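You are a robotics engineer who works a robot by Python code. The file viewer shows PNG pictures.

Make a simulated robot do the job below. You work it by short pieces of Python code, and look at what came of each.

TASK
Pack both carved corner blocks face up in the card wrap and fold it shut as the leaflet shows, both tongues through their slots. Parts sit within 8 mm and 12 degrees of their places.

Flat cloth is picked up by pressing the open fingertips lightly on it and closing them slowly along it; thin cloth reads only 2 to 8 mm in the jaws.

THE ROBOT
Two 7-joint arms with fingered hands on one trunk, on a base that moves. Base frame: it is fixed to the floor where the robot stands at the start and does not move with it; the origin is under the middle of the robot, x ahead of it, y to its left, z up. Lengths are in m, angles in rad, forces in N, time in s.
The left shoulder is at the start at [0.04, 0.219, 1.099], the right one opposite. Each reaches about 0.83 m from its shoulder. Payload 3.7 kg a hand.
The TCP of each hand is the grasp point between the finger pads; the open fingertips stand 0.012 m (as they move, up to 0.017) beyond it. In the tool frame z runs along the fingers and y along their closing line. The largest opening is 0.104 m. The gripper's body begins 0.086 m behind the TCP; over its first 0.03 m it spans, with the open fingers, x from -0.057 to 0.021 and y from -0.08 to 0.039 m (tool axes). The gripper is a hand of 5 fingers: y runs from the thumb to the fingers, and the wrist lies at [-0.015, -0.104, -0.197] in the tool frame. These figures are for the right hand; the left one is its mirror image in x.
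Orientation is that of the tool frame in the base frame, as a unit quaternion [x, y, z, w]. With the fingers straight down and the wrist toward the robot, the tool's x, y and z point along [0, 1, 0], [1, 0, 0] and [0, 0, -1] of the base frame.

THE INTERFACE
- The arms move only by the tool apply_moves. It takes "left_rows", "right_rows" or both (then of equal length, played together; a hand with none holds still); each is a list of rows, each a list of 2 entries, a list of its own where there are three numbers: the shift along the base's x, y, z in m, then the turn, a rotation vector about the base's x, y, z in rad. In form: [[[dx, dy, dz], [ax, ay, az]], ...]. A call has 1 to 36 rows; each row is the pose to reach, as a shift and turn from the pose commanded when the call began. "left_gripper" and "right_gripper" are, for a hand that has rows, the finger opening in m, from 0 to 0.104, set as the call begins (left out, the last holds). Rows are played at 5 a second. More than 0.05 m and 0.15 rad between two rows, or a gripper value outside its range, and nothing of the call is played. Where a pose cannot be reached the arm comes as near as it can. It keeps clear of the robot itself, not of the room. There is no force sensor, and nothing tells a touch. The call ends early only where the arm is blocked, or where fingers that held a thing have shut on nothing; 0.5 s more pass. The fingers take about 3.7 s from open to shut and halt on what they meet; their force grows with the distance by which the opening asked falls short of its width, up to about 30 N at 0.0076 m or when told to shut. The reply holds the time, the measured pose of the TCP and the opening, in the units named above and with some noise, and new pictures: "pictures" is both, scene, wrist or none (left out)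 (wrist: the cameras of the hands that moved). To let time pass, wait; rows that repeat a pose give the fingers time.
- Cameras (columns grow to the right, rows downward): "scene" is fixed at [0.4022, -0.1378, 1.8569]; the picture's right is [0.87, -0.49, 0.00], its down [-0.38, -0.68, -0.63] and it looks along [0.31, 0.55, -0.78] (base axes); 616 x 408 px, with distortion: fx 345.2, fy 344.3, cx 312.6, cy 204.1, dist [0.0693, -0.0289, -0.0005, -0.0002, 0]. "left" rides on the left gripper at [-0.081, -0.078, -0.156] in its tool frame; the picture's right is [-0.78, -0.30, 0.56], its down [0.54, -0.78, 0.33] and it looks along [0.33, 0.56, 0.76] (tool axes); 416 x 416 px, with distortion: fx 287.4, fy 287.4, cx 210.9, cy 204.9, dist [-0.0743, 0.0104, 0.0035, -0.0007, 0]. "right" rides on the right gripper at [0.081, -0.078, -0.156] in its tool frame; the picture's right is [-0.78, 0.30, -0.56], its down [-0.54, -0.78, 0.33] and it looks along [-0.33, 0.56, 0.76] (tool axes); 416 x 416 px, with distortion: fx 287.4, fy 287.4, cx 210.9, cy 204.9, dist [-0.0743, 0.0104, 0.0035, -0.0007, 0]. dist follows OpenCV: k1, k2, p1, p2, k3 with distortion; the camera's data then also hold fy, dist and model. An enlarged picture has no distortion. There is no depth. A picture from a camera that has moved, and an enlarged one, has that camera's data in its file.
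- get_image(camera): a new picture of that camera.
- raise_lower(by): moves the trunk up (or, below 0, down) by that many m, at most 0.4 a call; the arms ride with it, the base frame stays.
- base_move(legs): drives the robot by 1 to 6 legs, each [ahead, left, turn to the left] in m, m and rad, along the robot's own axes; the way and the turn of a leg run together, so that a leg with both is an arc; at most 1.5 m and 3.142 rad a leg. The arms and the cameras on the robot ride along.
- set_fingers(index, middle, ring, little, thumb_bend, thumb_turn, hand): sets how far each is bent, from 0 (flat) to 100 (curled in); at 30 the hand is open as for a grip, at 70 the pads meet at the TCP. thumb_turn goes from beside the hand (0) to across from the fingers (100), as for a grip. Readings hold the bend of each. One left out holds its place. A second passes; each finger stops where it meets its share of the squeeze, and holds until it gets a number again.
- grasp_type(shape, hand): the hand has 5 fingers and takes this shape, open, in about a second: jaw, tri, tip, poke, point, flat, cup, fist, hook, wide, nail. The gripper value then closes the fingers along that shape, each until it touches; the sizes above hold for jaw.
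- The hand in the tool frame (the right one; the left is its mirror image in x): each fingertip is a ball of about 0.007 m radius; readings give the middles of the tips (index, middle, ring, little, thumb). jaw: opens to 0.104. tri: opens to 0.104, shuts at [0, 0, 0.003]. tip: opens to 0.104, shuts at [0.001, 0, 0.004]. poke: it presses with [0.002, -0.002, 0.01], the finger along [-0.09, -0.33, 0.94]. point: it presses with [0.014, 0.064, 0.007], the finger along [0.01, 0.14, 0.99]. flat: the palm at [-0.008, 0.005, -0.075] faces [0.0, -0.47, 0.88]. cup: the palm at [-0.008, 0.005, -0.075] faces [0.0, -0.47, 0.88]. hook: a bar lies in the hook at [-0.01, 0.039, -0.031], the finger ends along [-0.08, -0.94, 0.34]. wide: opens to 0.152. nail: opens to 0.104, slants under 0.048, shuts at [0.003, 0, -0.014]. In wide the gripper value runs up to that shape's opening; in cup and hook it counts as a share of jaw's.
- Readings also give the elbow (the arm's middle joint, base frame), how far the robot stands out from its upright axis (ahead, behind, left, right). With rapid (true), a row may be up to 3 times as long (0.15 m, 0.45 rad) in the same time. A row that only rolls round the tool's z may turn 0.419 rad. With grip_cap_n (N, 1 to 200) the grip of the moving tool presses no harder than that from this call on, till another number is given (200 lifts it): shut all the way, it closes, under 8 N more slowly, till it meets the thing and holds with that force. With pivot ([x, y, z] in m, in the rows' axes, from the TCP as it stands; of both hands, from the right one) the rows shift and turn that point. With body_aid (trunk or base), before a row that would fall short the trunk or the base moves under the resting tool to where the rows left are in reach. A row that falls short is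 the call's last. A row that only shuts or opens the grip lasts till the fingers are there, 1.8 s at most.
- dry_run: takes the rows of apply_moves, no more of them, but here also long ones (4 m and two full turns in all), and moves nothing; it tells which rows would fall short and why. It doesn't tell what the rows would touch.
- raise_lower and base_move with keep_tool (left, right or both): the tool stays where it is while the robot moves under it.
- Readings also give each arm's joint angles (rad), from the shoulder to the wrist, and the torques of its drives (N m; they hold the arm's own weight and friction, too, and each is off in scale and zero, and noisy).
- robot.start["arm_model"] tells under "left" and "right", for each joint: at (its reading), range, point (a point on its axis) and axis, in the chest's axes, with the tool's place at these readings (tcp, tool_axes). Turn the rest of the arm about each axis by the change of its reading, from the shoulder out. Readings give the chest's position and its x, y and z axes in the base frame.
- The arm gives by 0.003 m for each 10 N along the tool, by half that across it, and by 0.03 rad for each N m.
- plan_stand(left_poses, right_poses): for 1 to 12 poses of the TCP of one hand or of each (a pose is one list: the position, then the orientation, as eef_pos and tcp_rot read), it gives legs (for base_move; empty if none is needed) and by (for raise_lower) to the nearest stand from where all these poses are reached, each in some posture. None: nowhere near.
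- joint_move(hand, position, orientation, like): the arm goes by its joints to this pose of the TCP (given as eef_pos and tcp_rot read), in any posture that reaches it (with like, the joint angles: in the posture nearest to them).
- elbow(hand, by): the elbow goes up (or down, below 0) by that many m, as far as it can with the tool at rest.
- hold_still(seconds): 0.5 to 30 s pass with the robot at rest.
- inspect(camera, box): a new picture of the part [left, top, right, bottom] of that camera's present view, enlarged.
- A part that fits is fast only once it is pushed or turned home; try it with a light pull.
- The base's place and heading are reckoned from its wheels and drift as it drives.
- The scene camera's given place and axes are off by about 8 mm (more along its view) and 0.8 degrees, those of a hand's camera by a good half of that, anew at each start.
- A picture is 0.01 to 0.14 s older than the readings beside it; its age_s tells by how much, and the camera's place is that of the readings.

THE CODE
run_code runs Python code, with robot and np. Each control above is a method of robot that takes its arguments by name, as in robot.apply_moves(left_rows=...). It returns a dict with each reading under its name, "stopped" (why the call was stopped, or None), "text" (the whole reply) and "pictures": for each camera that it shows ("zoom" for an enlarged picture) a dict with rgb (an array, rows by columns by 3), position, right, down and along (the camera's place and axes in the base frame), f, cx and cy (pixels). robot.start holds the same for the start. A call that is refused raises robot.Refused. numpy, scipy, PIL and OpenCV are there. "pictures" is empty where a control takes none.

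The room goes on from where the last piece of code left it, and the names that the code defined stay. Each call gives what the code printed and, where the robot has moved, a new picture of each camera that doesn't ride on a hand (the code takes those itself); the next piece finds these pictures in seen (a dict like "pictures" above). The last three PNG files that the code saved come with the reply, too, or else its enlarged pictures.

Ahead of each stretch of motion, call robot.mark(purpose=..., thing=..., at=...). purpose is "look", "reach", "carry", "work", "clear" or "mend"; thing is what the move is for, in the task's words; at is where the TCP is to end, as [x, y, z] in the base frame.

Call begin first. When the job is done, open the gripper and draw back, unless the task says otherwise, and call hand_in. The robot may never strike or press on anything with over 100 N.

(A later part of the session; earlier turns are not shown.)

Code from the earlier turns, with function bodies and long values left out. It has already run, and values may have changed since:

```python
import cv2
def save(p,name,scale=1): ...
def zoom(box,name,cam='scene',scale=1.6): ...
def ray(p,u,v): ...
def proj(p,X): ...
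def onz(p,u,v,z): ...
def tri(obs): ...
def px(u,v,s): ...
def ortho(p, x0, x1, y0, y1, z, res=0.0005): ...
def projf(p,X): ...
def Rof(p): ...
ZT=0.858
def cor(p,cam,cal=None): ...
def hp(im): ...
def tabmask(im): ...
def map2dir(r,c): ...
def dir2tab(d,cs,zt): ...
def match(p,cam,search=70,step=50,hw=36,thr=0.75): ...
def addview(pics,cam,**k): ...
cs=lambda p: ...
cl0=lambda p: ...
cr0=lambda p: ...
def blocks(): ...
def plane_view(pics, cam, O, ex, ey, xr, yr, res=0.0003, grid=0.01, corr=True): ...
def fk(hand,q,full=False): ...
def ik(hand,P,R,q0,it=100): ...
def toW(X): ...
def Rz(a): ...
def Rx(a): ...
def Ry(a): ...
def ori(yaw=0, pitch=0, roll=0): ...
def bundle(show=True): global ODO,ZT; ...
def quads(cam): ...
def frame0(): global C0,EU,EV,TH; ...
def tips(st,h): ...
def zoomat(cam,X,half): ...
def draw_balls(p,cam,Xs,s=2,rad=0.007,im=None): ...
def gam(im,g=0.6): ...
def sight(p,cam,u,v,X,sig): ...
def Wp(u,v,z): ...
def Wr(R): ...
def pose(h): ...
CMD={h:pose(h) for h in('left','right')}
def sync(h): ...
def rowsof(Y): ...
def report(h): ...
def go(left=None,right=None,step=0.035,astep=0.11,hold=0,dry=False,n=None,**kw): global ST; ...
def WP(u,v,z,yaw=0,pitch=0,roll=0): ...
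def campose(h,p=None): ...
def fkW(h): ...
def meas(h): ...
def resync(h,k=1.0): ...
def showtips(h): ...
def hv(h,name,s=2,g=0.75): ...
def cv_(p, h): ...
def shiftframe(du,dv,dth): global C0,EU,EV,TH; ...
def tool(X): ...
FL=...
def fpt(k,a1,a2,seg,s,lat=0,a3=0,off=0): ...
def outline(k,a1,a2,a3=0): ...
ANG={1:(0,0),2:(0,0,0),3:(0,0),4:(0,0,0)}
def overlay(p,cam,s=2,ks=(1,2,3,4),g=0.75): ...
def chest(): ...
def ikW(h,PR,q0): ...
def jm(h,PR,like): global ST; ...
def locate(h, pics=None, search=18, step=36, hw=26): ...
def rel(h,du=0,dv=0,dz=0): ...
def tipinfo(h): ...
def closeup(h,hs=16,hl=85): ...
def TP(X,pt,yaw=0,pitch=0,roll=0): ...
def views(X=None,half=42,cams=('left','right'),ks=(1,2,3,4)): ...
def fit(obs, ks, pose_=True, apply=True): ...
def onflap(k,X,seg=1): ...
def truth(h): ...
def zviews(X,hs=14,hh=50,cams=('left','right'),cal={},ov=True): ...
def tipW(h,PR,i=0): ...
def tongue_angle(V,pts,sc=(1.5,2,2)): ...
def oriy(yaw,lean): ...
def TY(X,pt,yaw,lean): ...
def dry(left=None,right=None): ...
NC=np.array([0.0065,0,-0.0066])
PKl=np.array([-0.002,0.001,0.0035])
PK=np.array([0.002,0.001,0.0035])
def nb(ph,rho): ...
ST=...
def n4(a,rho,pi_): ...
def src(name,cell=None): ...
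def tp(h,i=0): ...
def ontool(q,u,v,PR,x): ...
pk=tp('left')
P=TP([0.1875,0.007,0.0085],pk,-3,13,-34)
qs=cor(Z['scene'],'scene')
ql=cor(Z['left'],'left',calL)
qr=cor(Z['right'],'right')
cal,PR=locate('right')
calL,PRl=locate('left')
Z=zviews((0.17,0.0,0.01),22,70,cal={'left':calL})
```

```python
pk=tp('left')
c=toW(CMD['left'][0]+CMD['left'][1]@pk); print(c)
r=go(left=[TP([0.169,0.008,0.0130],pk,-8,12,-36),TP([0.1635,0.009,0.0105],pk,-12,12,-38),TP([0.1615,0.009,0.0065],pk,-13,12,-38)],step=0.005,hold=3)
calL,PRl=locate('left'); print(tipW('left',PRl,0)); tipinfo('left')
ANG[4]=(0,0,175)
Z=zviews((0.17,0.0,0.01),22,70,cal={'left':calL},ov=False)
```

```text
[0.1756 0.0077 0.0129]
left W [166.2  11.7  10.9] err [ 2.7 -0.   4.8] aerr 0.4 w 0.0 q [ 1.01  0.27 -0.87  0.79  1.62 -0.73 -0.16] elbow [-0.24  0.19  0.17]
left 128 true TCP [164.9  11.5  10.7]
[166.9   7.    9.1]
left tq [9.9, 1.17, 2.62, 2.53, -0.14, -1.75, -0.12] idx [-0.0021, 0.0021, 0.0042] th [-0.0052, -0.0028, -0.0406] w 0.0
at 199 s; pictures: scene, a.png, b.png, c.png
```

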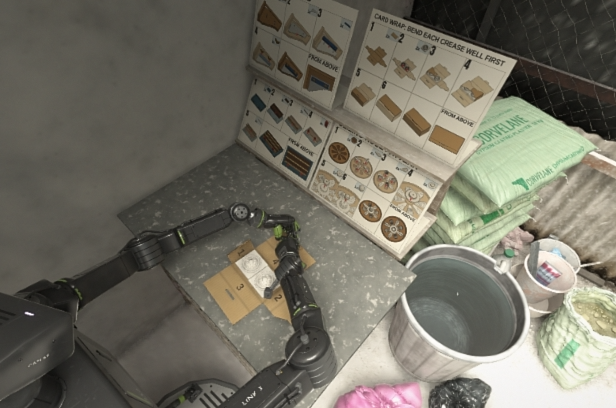

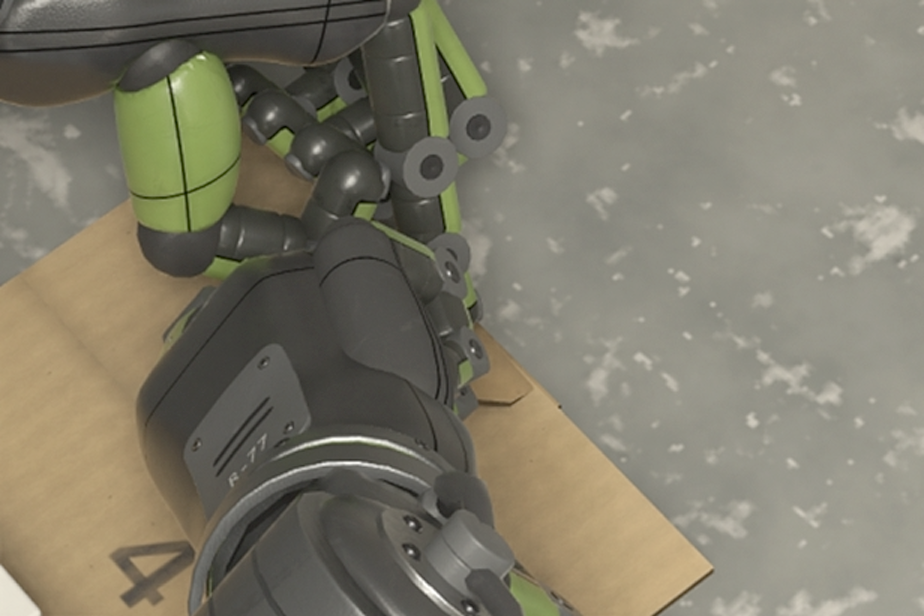

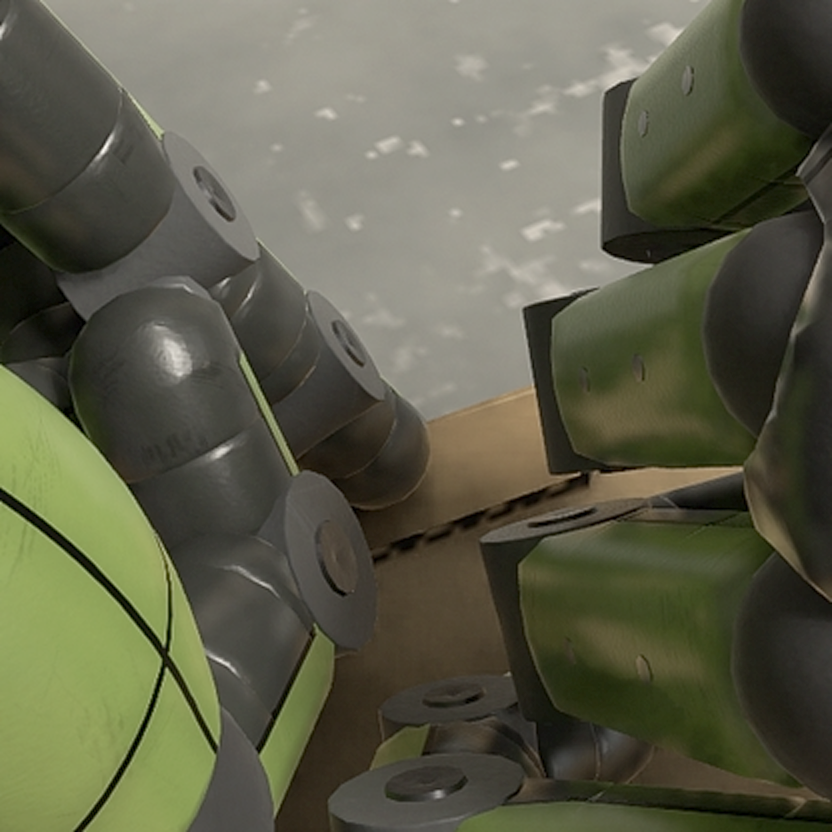

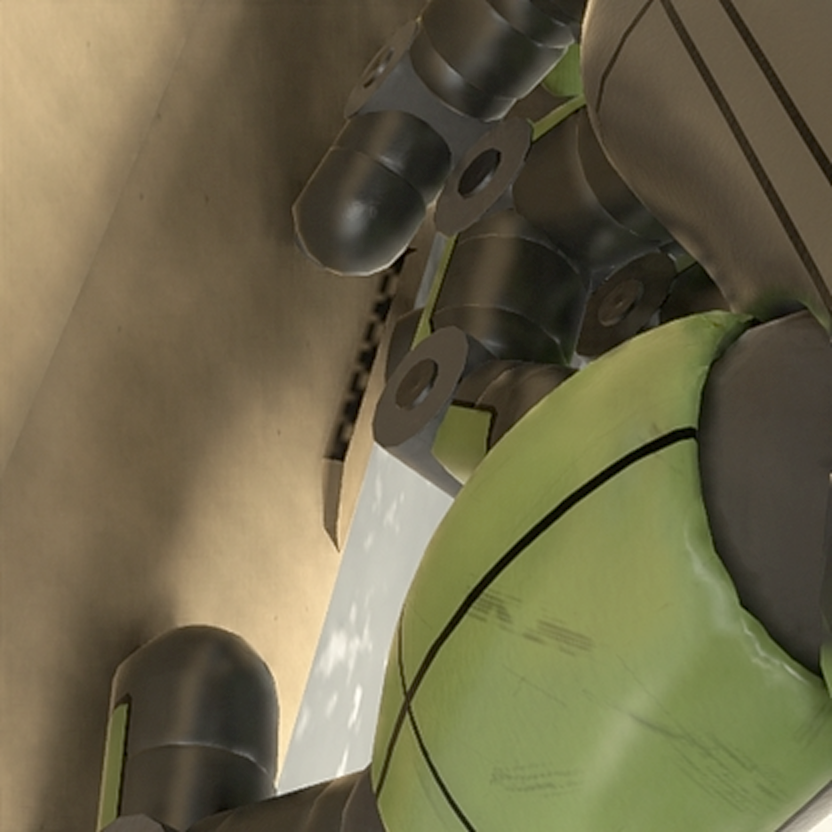

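```python
from scipy.optimize import brentq
def chain(B,T,Ls,k,sg):
    d=(T-B)[1:]; D=np.linalg.norm(d)
    def pts(b):
        a=np.array([0,b,b*(1+k)])*sg; return np.cumsum(np.stack([np.cos(a),np.sin(a)],1)*np.array(Ls)[:,None],0)
    f=lambda b: np.linalg.norm(pts(b)[-1])-D
    b=0 if f(0)<0 else (brentq(f,0,2.0) if f(2.0)<0 else 2.0)
    p=pts(b); th=np.arctan2(d[1],d[0])-np.arctan2(p[-1,1],p[-1,0]); p=p@np.array([[np.cos(th),np.sin(th)],[-np.sin(th),np.cos(th)]])
    fr=np.cumsum(Ls)/sum(Ls)
    return [B]+[np.array([B[0]+(T[0]-B[0])*fr[i],*(B[1:]+p[i])]) for i in range(2)]+[T]
CURL=[[-0.0088,-0.0034,-0.0464],[-0.0255,-0.0062,-0.0551],[-0.0373,-0.0087,-0.0614]]
def shape_tips(s,w=0.05):
    if s=='poke': return np.array([[0.003,-0.003,0.002]]+CURL+[[0.0052,-0.0028,-0.0406]])
    if s=='tip': return np.array([[0.001,w/2+0.007,0.0036]]+CURL+[[0.001,-w/2-0.008,0.0036]])
    if s=='hook': return np.array([[.008,.033,-.016],[-.010,.037,-.011],[-.028,.032,-.015],[-.043,.028,-.028],[0.05,0.0,-0.05]])
def caps(h,PR,T=None,elbow=None):
    m=np.array([-1,1,1.]) if h=='left' else np.ones(3)
    T=np.array(ST[h+'_fingertips'])*m if T is None else T
    C=[]
    for i,B in enumerate([(0.009,0.031,-0.080),(-0.010,0.033,-0.078),(-0.029,0.030,-0.080),(-0.047,0.024,-0.084)]):
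        B=np.array(B); J=chain(B,T[i],np.array([.047,.025,.0185])*[1,1.04,0.98,0.86][i],0.5,1)
        for j in range(3): C.append(('f%d%d'%(i,j),J[j],J[j+1],[.009,.0082,.007][j]))
        C.append(('palm',np.array([B[0]*0.6-0.006,-0.035,-0.128]),B+[0,-0.006,-0.006],0.016))
    J=chain(np.array([0.003,-0.025,-0.092]),T[4],[.046,.035,.023],1.1,-1)
    for j in range(3): C.append(('t%d'%j,J[j],J[j+1],[.015,.009,.008][j]))
    W=np.array([-0.015,-0.104,-0.197]); cam=np.array([0.085,-0.085,-0.166])
    C+=[('cuff',np.array([-0.015,-0.066,-0.155]),W,0.036),('wrist',W,W,0.05),('cam',cam,cam,0.024),('arm',cam,np.array([-0.015,-0.075,-0.165]),0.009)]
    out=[(n,toW(PR[0]+PR[1]@(a*m)),toW(PR[0]+PR[1]@(b*m)),r_) for n,a,b,r_ in C]
    if elbow is not None: out.append(('fore',toW(PR[0]+PR[1]@(W*m)),elbow,0.042))
    return out
def sph(C):
    P=[];Rr_=[];N=[]
    for n,a,b,r_ in C:
        k=max(2,int(np.linalg.norm(a-b)/(0.4*r_))+1); P+=list(np.linspace(a,b,k)); Rr_+=[r_]*k; N+=[n]*k
    return np.array(P),np.array(Rr_),np.array(N)
def halfw(k,seg,s):
    if seg==2: return FL[k]['gw']+0*s
    if k>2: return 88.4+0*s
    return 45+0*s if seg==0 else np.interp(s,[0,20,55,200],[45,45,23.2,23.2])
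def flapdist(P,k,a):
    a=list(a)+[0]; ds=[]
    for seg in range(3 if 'g' in FL[k] else 2):
        o=fpt(k,a[0],a[1],seg,0,0,a[2]); E=np.array([fpt(k,a[0],a[1],seg,*x[:2],a[2],x[2])-o for x in np.eye(3)])*1000
        c=(P-o)@E.T*1000; s=np.clip(c[:,0],0,FL[k]['wtg'[seg]]); hw=halfw(k,seg,s)
        ds.append(np.sqrt((c[:,0]-s)**2+np.maximum(abs(c[:,1])-hw,0)**2+c[:,2]**2)-1.15)
    return np.min(ds,0)/1000
def blockdist(P):
    d=np.linalg.norm(np.maximum(np.abs(P-[0,0,0.0])-[0.039,0.081,0.0155],0),axis=1)
    for v in(-.042,.042):
        rr=np.hypot(P[:,0],P[:,1]-v)
        for R_,z in((0.034,0.021),(0.016,0.029)): d=np.minimum(d,np.hypot(np.maximum(rr-R_,0),np.maximum(P[:,2]-z,0)))
    return d
def elbowW(h,PR,seed=None):
    q,e=ikW(h,PR,ST[h+'_joint angles'] if seed is None else seed); c,A=chest(); return toW(c+A@fk(h,q,True)[2][3]),q,e
def clear(L=None,R=None,ang={},lim=12,skip=()):
    # L,R: (pose,tips or None[,seed]); prints every clearance under lim mm
    A={**ANG,**ang}; S={}; o=[]
    for h,x in(('left',L),('right',R)):
        if x is None: continue
        el,q,e=elbowW(h,x[0],x[2] if len(x)>2 else None)
        if e>1e-4 or q[3]<0.35: o.append('%s reach %.3f q4 %.2f'%(h,e,q[3]))
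        P,r_,N=S[h]=sph(caps(h,x[0],x[1],el))
        for nm,d in [('table',P[:,2]-r_),('block',blockdist(P)-r_)]+[('F%d'%k,flapdist(P,k,A[k])-r_) for k in(1,2,3,4)]:
            t=['%s %.0f'%(n,d[N==n].min()*1000) for n in dict.fromkeys(N[d*1000<lim]) if n not in skip]
            if t: o.append(h[0].upper()+'-'+nm+': '+','.join(t))
    if len(S)==2:
        (P,a,N),(Q,b,M)=S['left'],S['right']; D=np.linalg.norm(P[:,None]-Q[None],axis=2)-a[:,None]-b[None]; i,j=np.unravel_index(D.argmin(),D.shape); o.append('hands %s/%s %.0f'%(N[i],M[j],D.min()*1000))
    print(' | '.join(o))
def drawcaps(p,cam,Cs,name,s=2):
    im=overlay(p,cam,s); q=cor(p,cam)
    for C in Cs:
        for n,a,b,r_ in C:
            uv=(projf(q,np.array([Wp(*a),Wp(*b)]))+0.5)*s; rad=int(r_/((Wp(*a)-q['position'])@q['along'])*q['f']*s)
            cv2.line(im,tuple(int(x) for x in uv[0]),tuple(int(x) for x in uv[1]),(255,0,0),1)
            for x in uv: cv2.circle(im,(int(x[0]),int(x[1])),rad,(255,255,0),1)
    save(im,name)
S=zoomat('scene',Wp(0.08,0,0.08),62)
drawcaps(S,'scene',[caps(h,pose(h),None,toW(np.array(ST[h+'_elbow']))) for h in('left','right')],'a.png')
clear((pose('left'),None),(pose('right'),None))
print(elbowW('left',pose('left'))[0],toW(np.array(ST['left_elbow'])),ST['trunk travel left (down, up)'],toW(np.array([*ST['robot x, y, heading'][:2],ZT])),ST['robot x, y, heading'])
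print(src('outline'))
```

```text
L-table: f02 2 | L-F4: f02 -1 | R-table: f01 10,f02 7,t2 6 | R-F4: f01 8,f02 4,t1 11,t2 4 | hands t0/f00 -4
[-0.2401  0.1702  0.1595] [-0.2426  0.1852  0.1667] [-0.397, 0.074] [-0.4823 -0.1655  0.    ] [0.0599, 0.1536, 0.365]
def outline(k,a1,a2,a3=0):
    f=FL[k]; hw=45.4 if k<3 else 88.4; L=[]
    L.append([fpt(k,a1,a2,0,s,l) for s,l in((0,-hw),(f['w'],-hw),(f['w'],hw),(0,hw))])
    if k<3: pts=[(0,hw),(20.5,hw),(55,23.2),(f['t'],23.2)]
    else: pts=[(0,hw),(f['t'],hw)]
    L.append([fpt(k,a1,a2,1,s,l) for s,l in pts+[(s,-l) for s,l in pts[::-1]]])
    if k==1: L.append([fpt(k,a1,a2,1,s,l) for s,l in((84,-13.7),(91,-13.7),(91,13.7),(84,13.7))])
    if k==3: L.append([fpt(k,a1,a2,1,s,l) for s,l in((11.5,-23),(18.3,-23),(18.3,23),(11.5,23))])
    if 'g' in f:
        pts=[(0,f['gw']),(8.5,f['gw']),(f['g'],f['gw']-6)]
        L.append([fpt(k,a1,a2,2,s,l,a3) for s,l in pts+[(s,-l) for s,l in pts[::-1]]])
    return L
at 199 s; pictures: a.png
```

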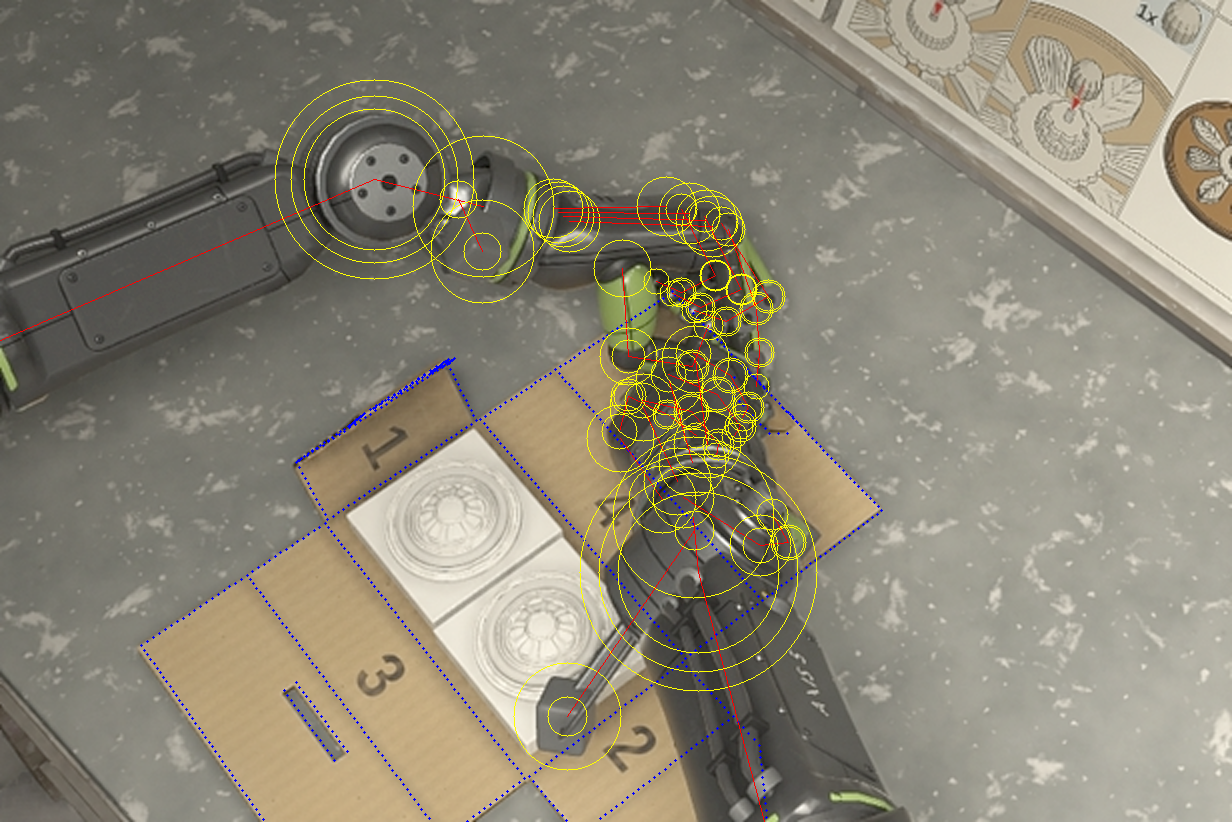

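```python
HKl=np.array([0.010,0.037,-0.011]); HK=np.array([-0.010,0.037,-0.011])
W0=0.055; TT=shape_tips('tip',W0); IT=TT[0]
natR=[1.0,0.3,-1.0,1.3,1.2,-0.5,0.5]
HOLD=TP([0.059,-0.080,0.0093],IT,16,0,46)
print(ikW('right',HOLD,natR),ikW('right',HOLD,ST['right_joint angles']))
for a2,s in [(22,66),(50,64),(90,58),(110,50),(125,44),(135,40),(152,36)]:
    P=TP(fpt(4,0,a2,1,s,-15,0,-8.2),HKl,-4,0,-7)
    print(a2,end=' '); clear((P,shape_tips('hook')),(HOLD,TT,natR),{4:(0,a2,90),2:(0,0,90)},lim=10)
print('flap 3, wrap slid 55 mm')
for X,o in [((-0.205,-0.085,-0.012),(0,20,60)),((-0.205,-0.085,-0.012),(20,0,45)),((-0.19,-0.080,0.03),(0,25,65)),((-0.155,-0.075,0.05),(0,25,60)),((-0.11,-0.06,0.02),(0,25,30))]:
    print(X,o,elbowW('right',TP(X,PK,*o),natR))
print(elbowW('left',TP((-0.113,0.081,0.009),PKl,10,30,-42)))
```

```text
(array([ 0.664 ,  0.6427, -0.925 ,  1.7405,  0.9078, -0.6907,  1.0271]), np.float64(1.8957852136630806e-16)) (array([ 0.8843,  0.7332, -1.2434,  1.7405,  0.8815, -0.528 ,  1.2539]), np.float64(1.338484923730814e-16))
22 L-F4: f01 -5,f02 -8,f11 0,f12 -1,f20 10,f21 -5,f22 -4,f30 9,f31 -7,f32 -7 | R-table: f02 2,f20 6,f21 7,f30 2,f31 3,f32 9,t2 1 | R-F2: f21 8,f31 5,f32 7,t2 -1 | R-F4: f02 -0 | hands t1/f01 32
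50 L-F4: f01 -0,f02 -8,f11 7,f12 0,f21 2,f22 -4,f31 -3,f32 -8 | R-table: f02 2,f20 6,f21 7,f30 2,f31 3,f32 9,t2 1 | R-F2: f21 8,f31 5,f32 7,t2 -1 | R-F4: f02 -0 | hands t1/f00 36
90 L-F4: f02 -5,f12 0,f22 -4,f31 6,f32 -6 | R-table: f02 2,f20 6,f21 7,f30 2,f31 3,f32 9,t2 1 | R-F2: f21 8,f31 5,f32 7,t2 -1 | R-F4: f00 10,f02 -0 | hands t1/f00 50
110 L-F4: f02 -2,f12 0,f22 -3,f32 -2 | R-table: f02 2,f20 6,f21 7,f30 2,f31 3,f32 9,t2 1 | R-F2: f21 8,f31 5,f32 7,t2 -1 | R-F4: f00 3,f01 1,f02 -0 | hands cam/cam 49
125 L-F1: palm 7 | L-F4: f02 -0,f12 0,f22 -2,f32 2 | R-table: f02 2,f20 6,f21 7,f30 2,f31 3,f32 9,t2 1 | R-F2: f21 8,f31 5,f32 7,t2 -1 | R-F4: f00 6,f01 -5,f02 -0 | hands f02/f01 47
135 L-F1: palm 4 | L-F4: f02 1,f12 0,f22 -1,f32 5 | R-table: f02 2,f20 6,f21 7,f30 2,f31 3,f32 9,t2 1 | R-F2: f21 8,f31 5,f32 7,t2 -1 | R-F4: f01 -8,f02 -5 | hands f02/f01 44
152 L-F1: palm 4 | L-F4: f02 4,f12 0,f22 -0,f32 8,t1 8,t2 9 | R-table: f02 2,f20 6,f21 7,f30 2,f31 3,f32 9,t2 1 | R-F2: f21 8,f31 5,f32 7,t2 -1 | R-F4: f01 -3,f02 -7 | hands f02/f02 39
flap 3, wrap slid 55 mm
(-0.205, -0.085, -0.012) (0, 20, 60) (array([-0.5734, -0.4393,  0.0626]), array([-0.6695,  0.1353, -0.6465,  2.2147, -1.0439, -0.4089,  1.905 ]), np.float64(5.627880123502942e-16))
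(-0.205, -0.085, -0.012) (20, 0, 45) (array([-0.3276, -0.5436,  0.0624]), array([ 0.0916,  0.6637, -0.9145,  2.3511,  0.2284, -0.8792,  1.3233]), np.float64(7.999480859252908e-17))
(-0.19, -0.08, 0.03) (0, 25, 65) (array([-0.567 , -0.4289,  0.0559]), array([-0.6329,  0.1103, -0.7077,  2.2618, -1.1756, -0.4847,  2.0434]), np.float64(7.438662961170412e-16))
(-0.155, -0.075, 0.05) (0, 25, 60) (array([-0.4935, -0.4362,  0.0233]), array([-0.3826,  0.1849, -0.8109,  2.3146, -0.9402, -0.7839,  1.8435]), np.float64(2.958246158031136e-16))
(-0.11, -0.06, 0.02) (0, 25, 30) (array([-0.394 , -0.3865,  0.0028]), array([-0.028 ,  0.1004, -0.9433,  2.1849, -0.8129, -1.2817,  1.3777]), np.float64(1.9494430321825757e-16))
(array([-0.5991,  0.2229,  0.0738]), array([-0.366 ,  0.6337, -0.2045,  2.2451,  0.0052, -0.4557,  1.2829]), np.float64(2.499042352453386e-16))
at 199 s; pictures: none, as the robot has not moved
```

```python
HOLD=TP([0.059,-0.080,0.0093],IT,16,0,38)
Rr=[TY([0.122,-0.030,0.025],NC,90,35),TY([0.105,-0.070,0.060],NC,75,25),TP([0.059,-0.085,0.040],IT,16,0,38)]
L=[TP([0.171,0.010,0.022],pk,-12,12,-37),TP([0.186,0.020,0.060],pk,-8,12,-30),TP([0.200,0.010,0.070],HKl,0,5,-15)]
d=go(left=L,right=Rr,step=0.02,dry=True)
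if 'fall short' not in d['text']:
    robot.mark(purpose='reach',thing='outer crease of flap 4',at=list(Rr[-1][0]))
    r=go(left=L,right=Rr,step=0.02)
    ST=robot.grasp_type(shape='hook',hand='left'); print(ST['left_fingertips'],ST['left_width'])
    calL,PRl=locate('left')
    ANG[4]=(0,22,90)
    Z=zviews((0.15,0.0,0.02),34,110,cal={'left':calL})
```

```text
19 rows every row is in reach
left fingertips at the last pose, as now bent (base frame): [[0.676, 0.415, 0.895], [0.662, 0.437, 0.941], [0.655, 0.453, 0.944], [0.651, 0.466, 0.947], [0.666, 0.421, 0.939]]
right fingertips at the last pose, as now bent (base frame): [[0.583, 0.307, 0.893], [0.565, 0.267, 0.914], [0.569, 0.25, 0.91], [0.573, 0.238, 0.908], [0.528, 0.281, 0.894]]
left W [165.6  -4.5  59.6] err [ 1.7 -0.9  0.7] aerr 0.5 w 0.0 q [ 1.24  0.31 -1.24  1.12  0.96 -0.9   0.72] elbow [-0.22  0.2   0.23]
right W [ 26.2 -97.9  42.9] err [-0.4 -0.6  0.7] aerr 0.2 w 0.0449 q [ 1.18  0.78 -1.5   1.85  0.81 -0.63  1.47] elbow [-0.14 -0.53  0.23]
[[-0.0082, 0.0344, -0.0166], [0.0103, 0.0381, -0.0098], [0.0284, 0.0362, -0.0139], [0.0472, 0.0247, -0.0275], [-0.0487, 0.0495, -0.0423]] 0.0399
left 118 true TCP [164.3  -5.1  59.7]
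at 206 s; pictures: scene, a.png, b.png, c.png
```

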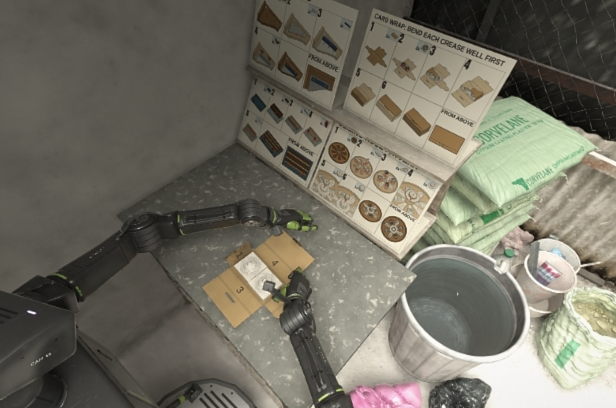

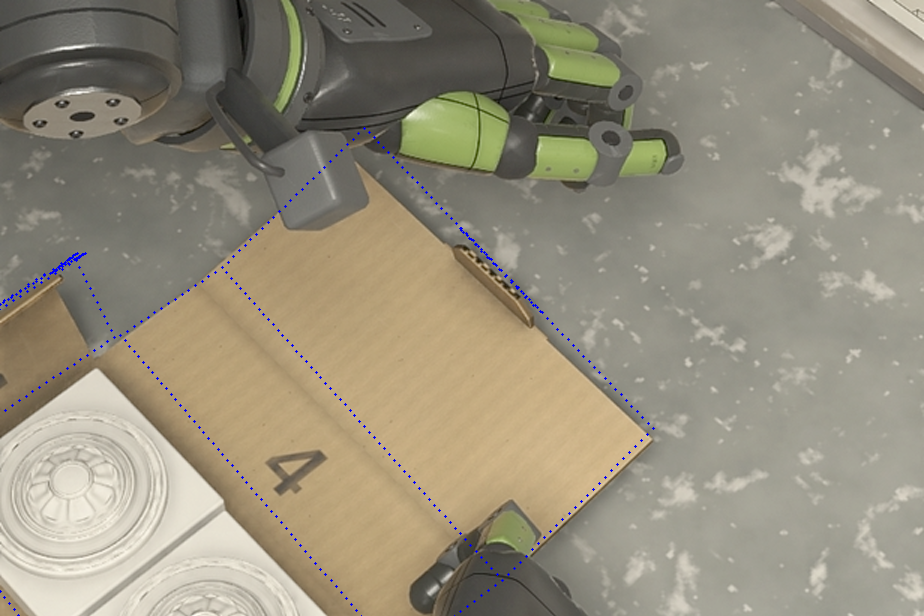

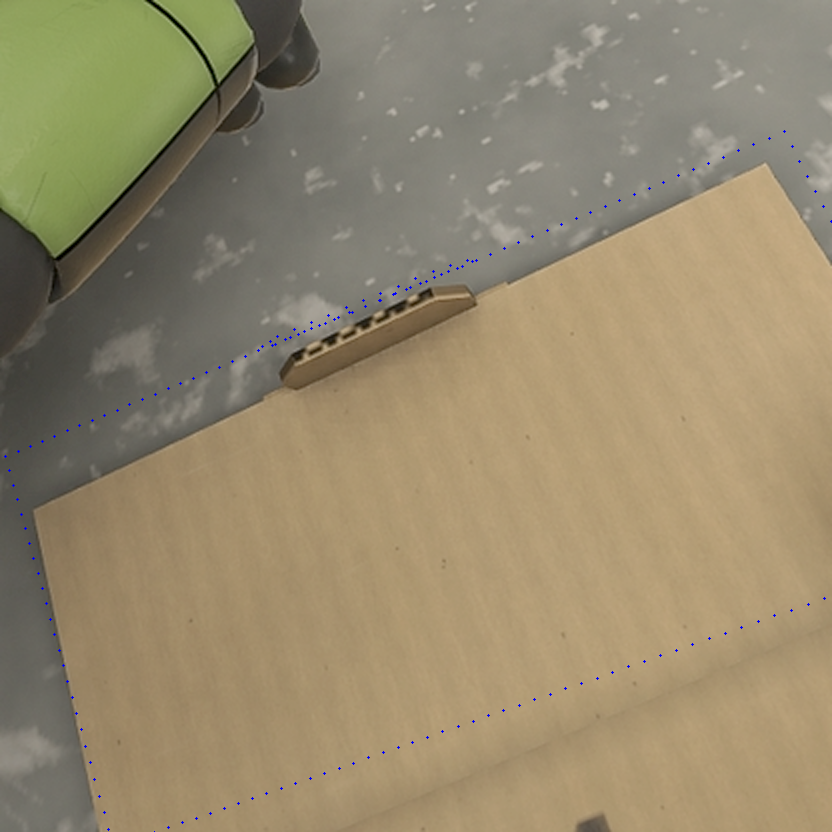

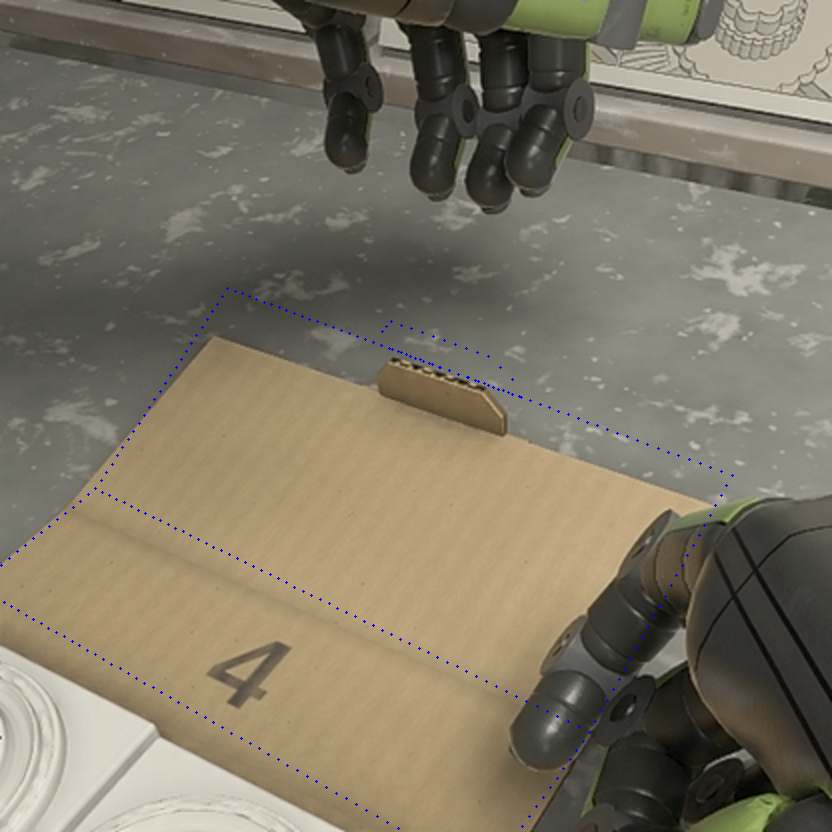

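```python
cal,PR=locate('right')
qs=cor(Z['scene'],'scene'); ql=cor(Z['left'],'left',calL); qr=cor(Z['right'],'right',cal)
ANG[4]=(0,15,90)
x=fit([(qs,1.5,651,438,4,1,77.2,-88.4,1.1),(ql,2,766,164,4,1,77.2,-88.4,1.1),(ql,2,34,510,4,1,77.2,88.4,1.1),(qr,2,213,336,4,1,77.2,88.4,1.1),(qr,2,70,508,4,1,0,88.4,1.1),(qs,1.5,104,354,4,0,0,88.4,1.1),
(ql,2,432,297,4,2,16,-16.5,1.1),(ql,2,295,362,4,2,16,16.5,1.1),(qr,2,389,364,4,2,16,16.5,1.1),(qr,2,483,394,4,2,16,-16.5,1.1),(qr,2,502,435,4,2,1.1,-22.5,1.1),(qr,2,381,395,4,2,1.1,22.5,1.1)],[4])
V=views((0.03,-0.02,0.03),56)
```

```text
right 365 true TCP [ 25.5 -98.5  41.9]
shift [-5.55 -5.78  3.17] {4: [-1.1, 11.4, 87.7]} res mm [0.2 0.7 0.3 0.7 0.2 0.8 0.7 0.8 0.9 0.3 1.3 0.6]
frame [0.5048 0.3879 0.8385] 12.414209009067578
at 206 s; pictures: a.png, b.png, c.png
```

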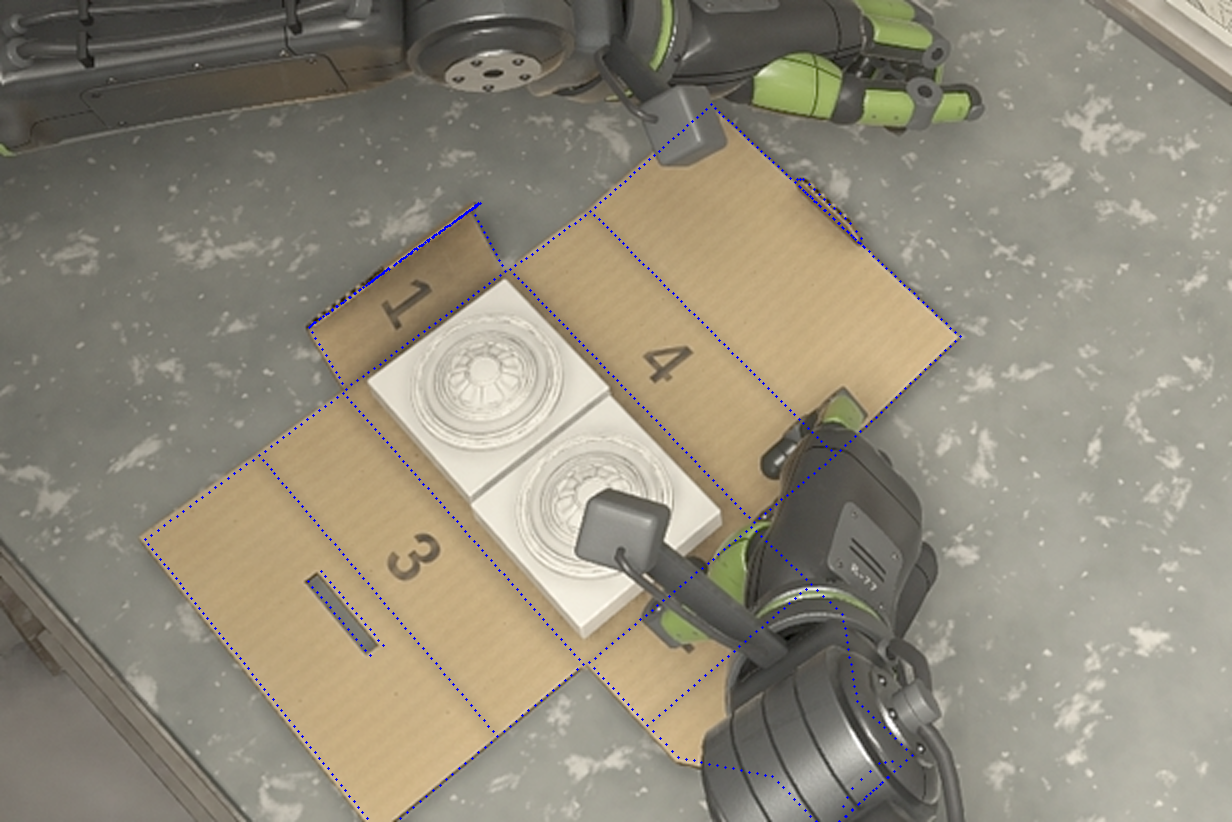

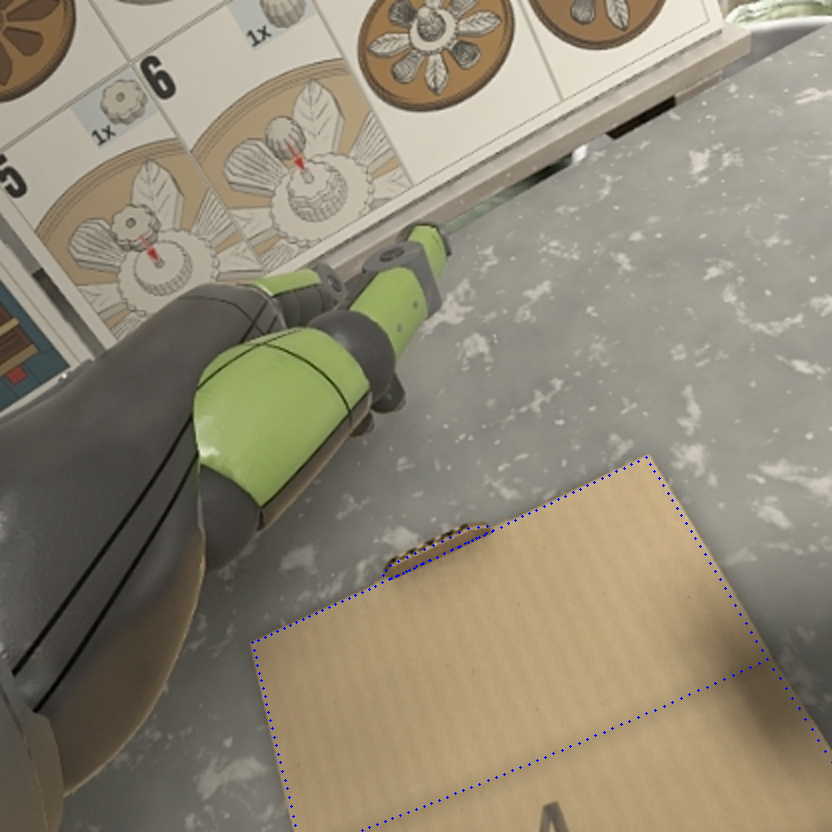

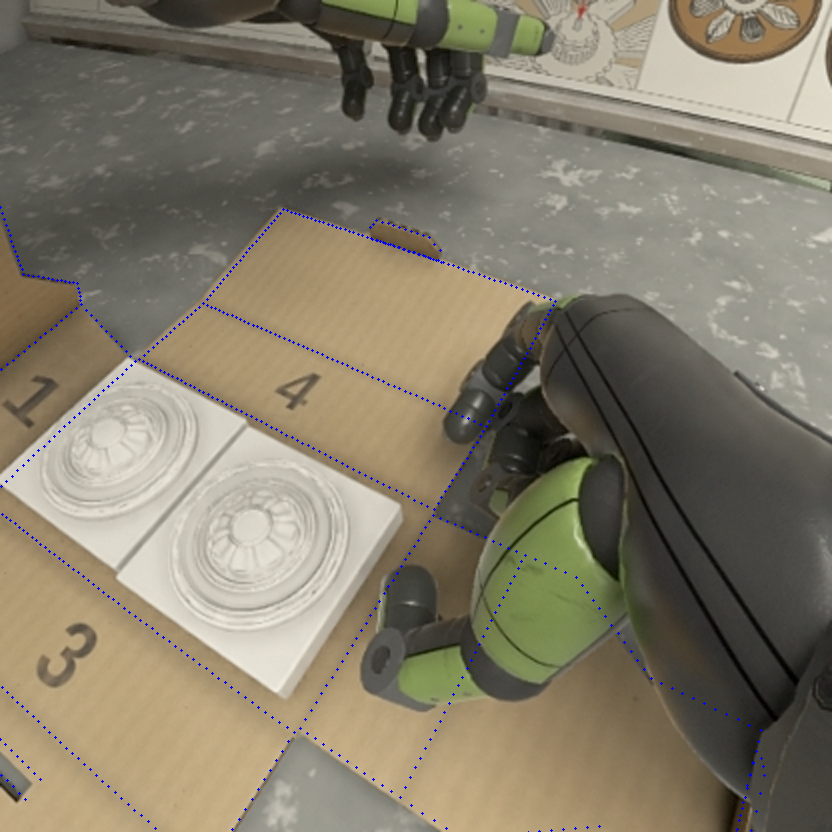

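```python
ANG[4]=(0,10.5,88)
il=tp('left')
L=[TP([0.195,-0.018,0.040],il,-14,4,4),TP([0.186,-0.022,0.0115],il,-22,4,16)]
Rr=[TP([0.059,-0.081,0.030],IT,16,0,38),TP([0.059,-0.080,0.016],IT,16,0,38)]
clear((L[-1],None),(Rr[-1],TT))
clear((TP([0.164,-0.022,0.0092],il,-22,4,16),None),(Rr[-1],TT))
d=go(left=L,right=Rr,step=0.02,dry=True)
if 'fall short' not in d['text']:
    robot.mark(purpose='reach',thing='flap 4',at=list(L[-1][0]))
    r=go(left=L,right=Rr,step=0.012,astep=0.08,right_gripper=0.056)
    calL,PRl=locate('left'); cal,PR=locate('right')
    print([tipW('left',PRl,i) for i in range(4)]); print(tipW('right',PR,0),tipW('right',PR,4)); tipinfo('right')
    Z=zviews((0.13,-0.03,0.02),40,120,cal={'left':calL,'right':cal})
```

```text
L-table: f01 12,f02 5,f12 3 | L-F4: f02 6,t0 12,t1 -3,t2 -2 | R-table: f02 9,t2 8 | R-block: t2 10 | R-F2: f31 12,t2 4 | R-F4: f02 7 | hands cam/palm 33
L-table: f01 9,f02 2,f11 10,f12 1,f22 10,t1 10,t2 11 | L-F1: fore 11 | L-F4: f01 -3,f02 -7,f11 7,f12 -1,f21 11,f22 -1,f31 9,f32 -1,t1 -1,t2 -0 | R-table: f02 9,t2 8 | R-block: t2 10 | R-F2: f31 12,t2 4 | R-F4: f02 7 | hands cam/t0 41
7 rows every row is in reach
left fingertips at the last pose, as now bent (base frame): [[0.692, 0.407, 0.851], [0.699, 0.425, 0.849], [0.699, 0.441, 0.858], [0.691, 0.457, 0.876], [0.697, 0.358, 0.866]]
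right fingertips at the last pose, as now bent (base frame): [[0.582, 0.31, 0.869], [0.566, 0.269, 0.89], [0.571, 0.251, 0.886], [0.576, 0.24, 0.884], [0.529, 0.281, 0.87]]
left W [161.7   0.7  -5. ] err [ 1.9 -1.5 -0.5] aerr 0.3 w 0.0399 q [ 1.25  0.23 -1.47  1.1   0.71 -0.89  0.47] elbow [-0.19  0.19  0.23]
right W [ 26.8 -92.3  19.1] err [0.1 0.2 0.9] aerr 0.2 w 0.056 q [ 1.18  0.76 -1.56  1.78  0.87 -0.53  1.38] elbow [-0.16 -0.51  0.23]
left 98 true TCP [161.1   0.3  -5.7]
right 157 true TCP [ 26.5 -93.2  18. ]
[array([187. , -24.3,  10. ]), array([197.6,  -6.6,   8.7]), array([197.5,   8.7,  19.4]), array([193.3,  25.7,  35.9])]
[ 61.7 -88.4  24.1] [  -6.7 -108.    24.6]
right tq [13.67, 0.13, 7.71, 1.56, -0.35, 0.73, -0.05] idx [-0.0001, 0.0351, -0.0081] th [-0.0001, -0.036, -0.0081] w 0.056
at 208 s; pictures: scene, a.png, b.png, c.png
```

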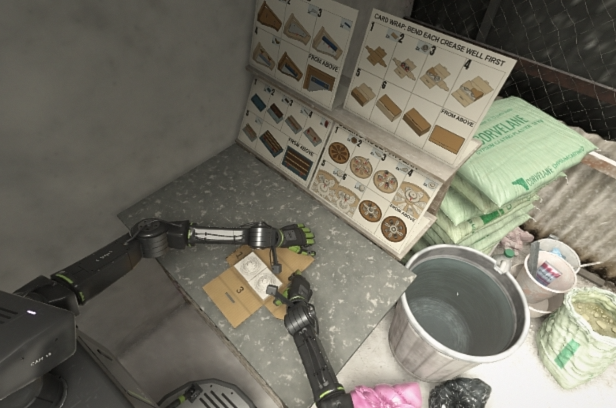

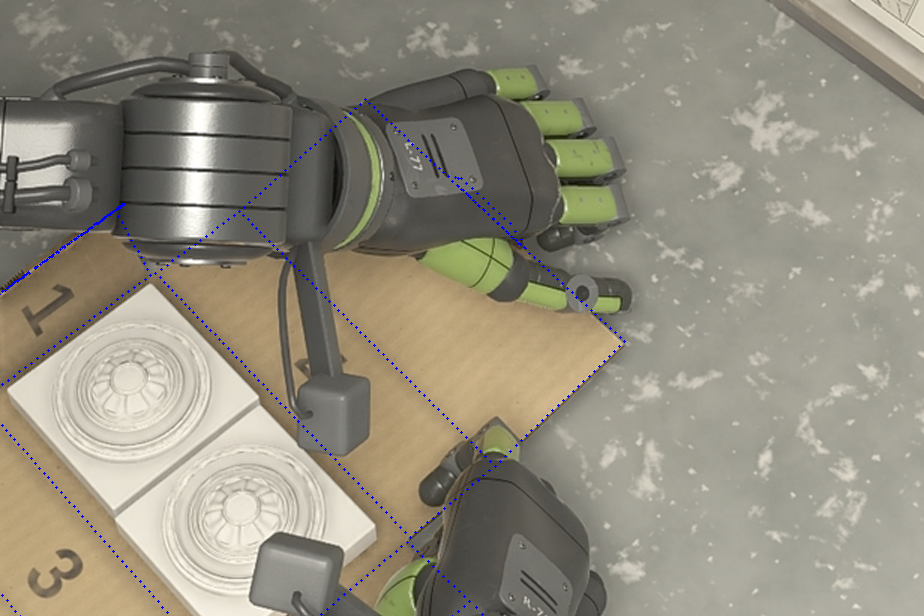

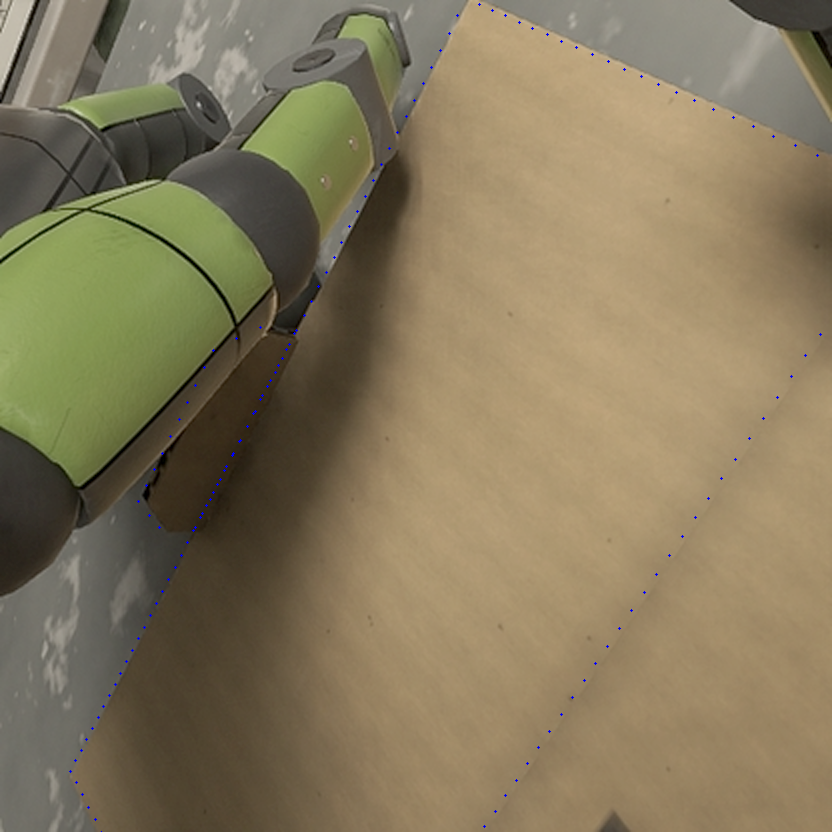

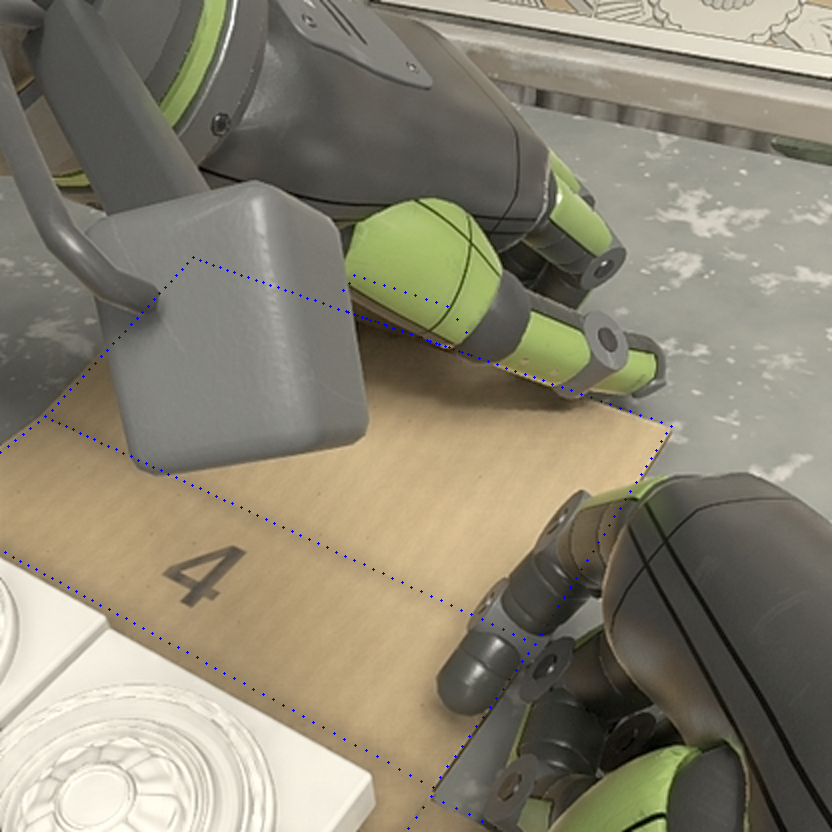

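```python
exec(src('chain').replace("d=(T-B)[1:]; D=np.linalg.norm(d)","d=(T-B)[1:]; D=np.linalg.norm(d); Ls=np.array(Ls)*np.sqrt(1-((T[0]-B[0])/sum(Ls))**2)"))
ir=tp('right'); il=tp('left')
clear((PRl,None))
for ro in(38,33): clear(None,(TP([0.059,-0.080,0.0093],ir,16,0,ro),None),{2:(0,0,90)})
HOLD=TP([0.059,-0.080,0.0093],ir,16,0,33)
def touch(h,k,a,seg,s,lat,pt,o,pen=0,names='f',T=None):
    # pose whose fingers just touch the outer face of the panel
    off=-30
    for _ in range(8):
        P=TP(fpt(k,a[0],a[1],seg,s,lat,0,off),pt,*o); X,r_,N=sph([c for c in caps(h,P,T) if c[0][0] in names and c[0][1] in '0123'])
        off+=(flapdist(X,k,a)-r_).min()*1000
    return TP(fpt(k,a[0],a[1],seg,s,lat,0,off+pen),pt,*o)
for X,o,a in [([0.178,-0.022,0.0092],(-22,12,13),10.5),([0.170,-0.022,0.0098],(-20,12,11),13),([0.163,-0.022,0.013],(-15,10,4),18)]:
    clear((TP(X,il,*o),None),(HOLD,None),{4:(0,a,90),2:(0,0,90)},lim=8)
SW=[(30,66,(-8,6,-3)),(50,65,(-2,2,-6)),(72,64,(0,0,-7)),(90,63,(0,0,-7)),(105,59,(0,0,-7)),(120,52,(0,0,-7)),(135,43,(0,0,-7)),(151,36,(0,0,-7))]
for a2,s,o in SW:
    P=touch('left',4,(0,a2,90),1,s,-32,il,o); print(a2,(toW(P[0]+P[1]@il)*1000).round(0),end=' '); clear((P,None),(HOLD,None),{4:(0,a2,90),2:(-30,0,90)},lim=8)
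```

```text
L-table: f01 10,f02 3,f11 10,f12 2 | L-F4: f02 7,t1 3,t2 1
R-table: f01 11,f02 2,f10 11,f11 12,f20 4,f21 5,f22 11,f30 3,f31 4,f32 10,t2 1 | R-block: t2 11 | R-F2: f02 11,f11 11,f20 9,f21 6,f22 9,f30 9,f31 5,f32 8,t1 10,t2 -1 | R-F4: f01 9,f02 -0,f10 12
R-table: f01 12,f02 2,f20 8,f21 8,f30 8,f31 9,t2 1 | R-block: t2 11 | R-F2: f02 11,f20 11,f21 9,f31 10,t1 10,t2 -1 | R-F4: f01 9,f02 -0
L-table: f02 2,f12 0 | L-F1: cuff -9,wrist -17,fore -12 | L-F4: f02 0,f22 8,f32 7,t1 5,t2 3 | R-table: f02 2,f20 8,t2 1 | R-F2: t2 -1 | R-F4: f02 -0 | hands cam/palm 43
L-table: f02 3,f12 0 | L-F1: cuff -8,wrist -16,fore -11 | L-F4: f01 2,f02 -2,f12 6,f22 -0,f32 1,t1 5,t2 3 | R-table: f02 2,f20 8,t2 1 | R-F2: t2 -1 | R-F4: f02 -0 | hands cam/t0 43
L-table: f02 6,f12 1,f22 8 | L-F1: cuff -7,wrist -9,fore -3 | L-F4: f00 8,f01 -2,f02 -2,f11 8,f12 6,f21 4,f22 0,f31 1,f32 -5,t2 5 | R-table: f02 2,f20 8,t2 1 | R-F2: t2 -1 | R-F4: f02 -0 | hands t0/f00 44
30 [162. -32.  18.] L-table: f12 4 | L-F4: f30 7,f31 0,f32 0,t1 3,t2 -2 | R-table: f02 2,f20 8,t2 1 | R-F2: t2 3 | R-F4: f02 -0 | hands t0/f00 39
50 [153. -32.  38.] L-F4: f31 6,f32 0,t1 -3,t2 -2 | R-table: f02 2,f20 8,t2 1 | R-F2: t2 3 | R-F4: f02 -0 | hands cam/cam 40
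72 [136. -32.  55.] L-F4: f32 -0,t1 4,t2 5 | R-table: f02 2,f20 8,t2 1 | R-F2: t2 3 | R-F4: f02 -0 | hands cam/cam 34
90 [116. -32.  64.] L-F4: f32 -0 | R-table: f02 2,f20 8,t2 1 | R-F2: t2 3 | R-F4: f00 -0,f01 0,f02 -0 | hands cam/cam 22
105 [ 99. -32.  63.] L-F4: f22 7,f32 0 | R-table: f02 2,f20 8,t2 1 | R-F2: t2 3 | R-F4: f00 -9,f01 -9,f02 -0 | hands cam/cam 11
120 [ 84. -32.  54.] L-F4: f02 8,f12 6,f22 3,f32 -0 | R-table: f02 2,f20 8,t2 1 | R-F2: t2 3 | R-F4: f00 1,f01 -9,f02 -0 | hands cam/cam -1
135 [ 75. -32.  41.] L-F1: palm 7 | L-F4: f02 5,f12 1,f22 0,f32 1 | R-table: f02 2,f20 8,t2 1 | R-F2: t2 3 | R-F4: f01 -8,f02 -6,f10 3,f11 4 | hands cam/cam -9
151 [ 72. -32.  32.] L-F1: palm 7 | L-F4: f02 7,f12 0,f22 1,f32 6 | R-table: f02 2,f20 8,t2 1 | R-F2: t2 3 | R-F4: f01 -3,f02 -8,f10 1,f11 1 | hands cam/cam -11
at 208 s; pictures: none, as the robot has not moved
```

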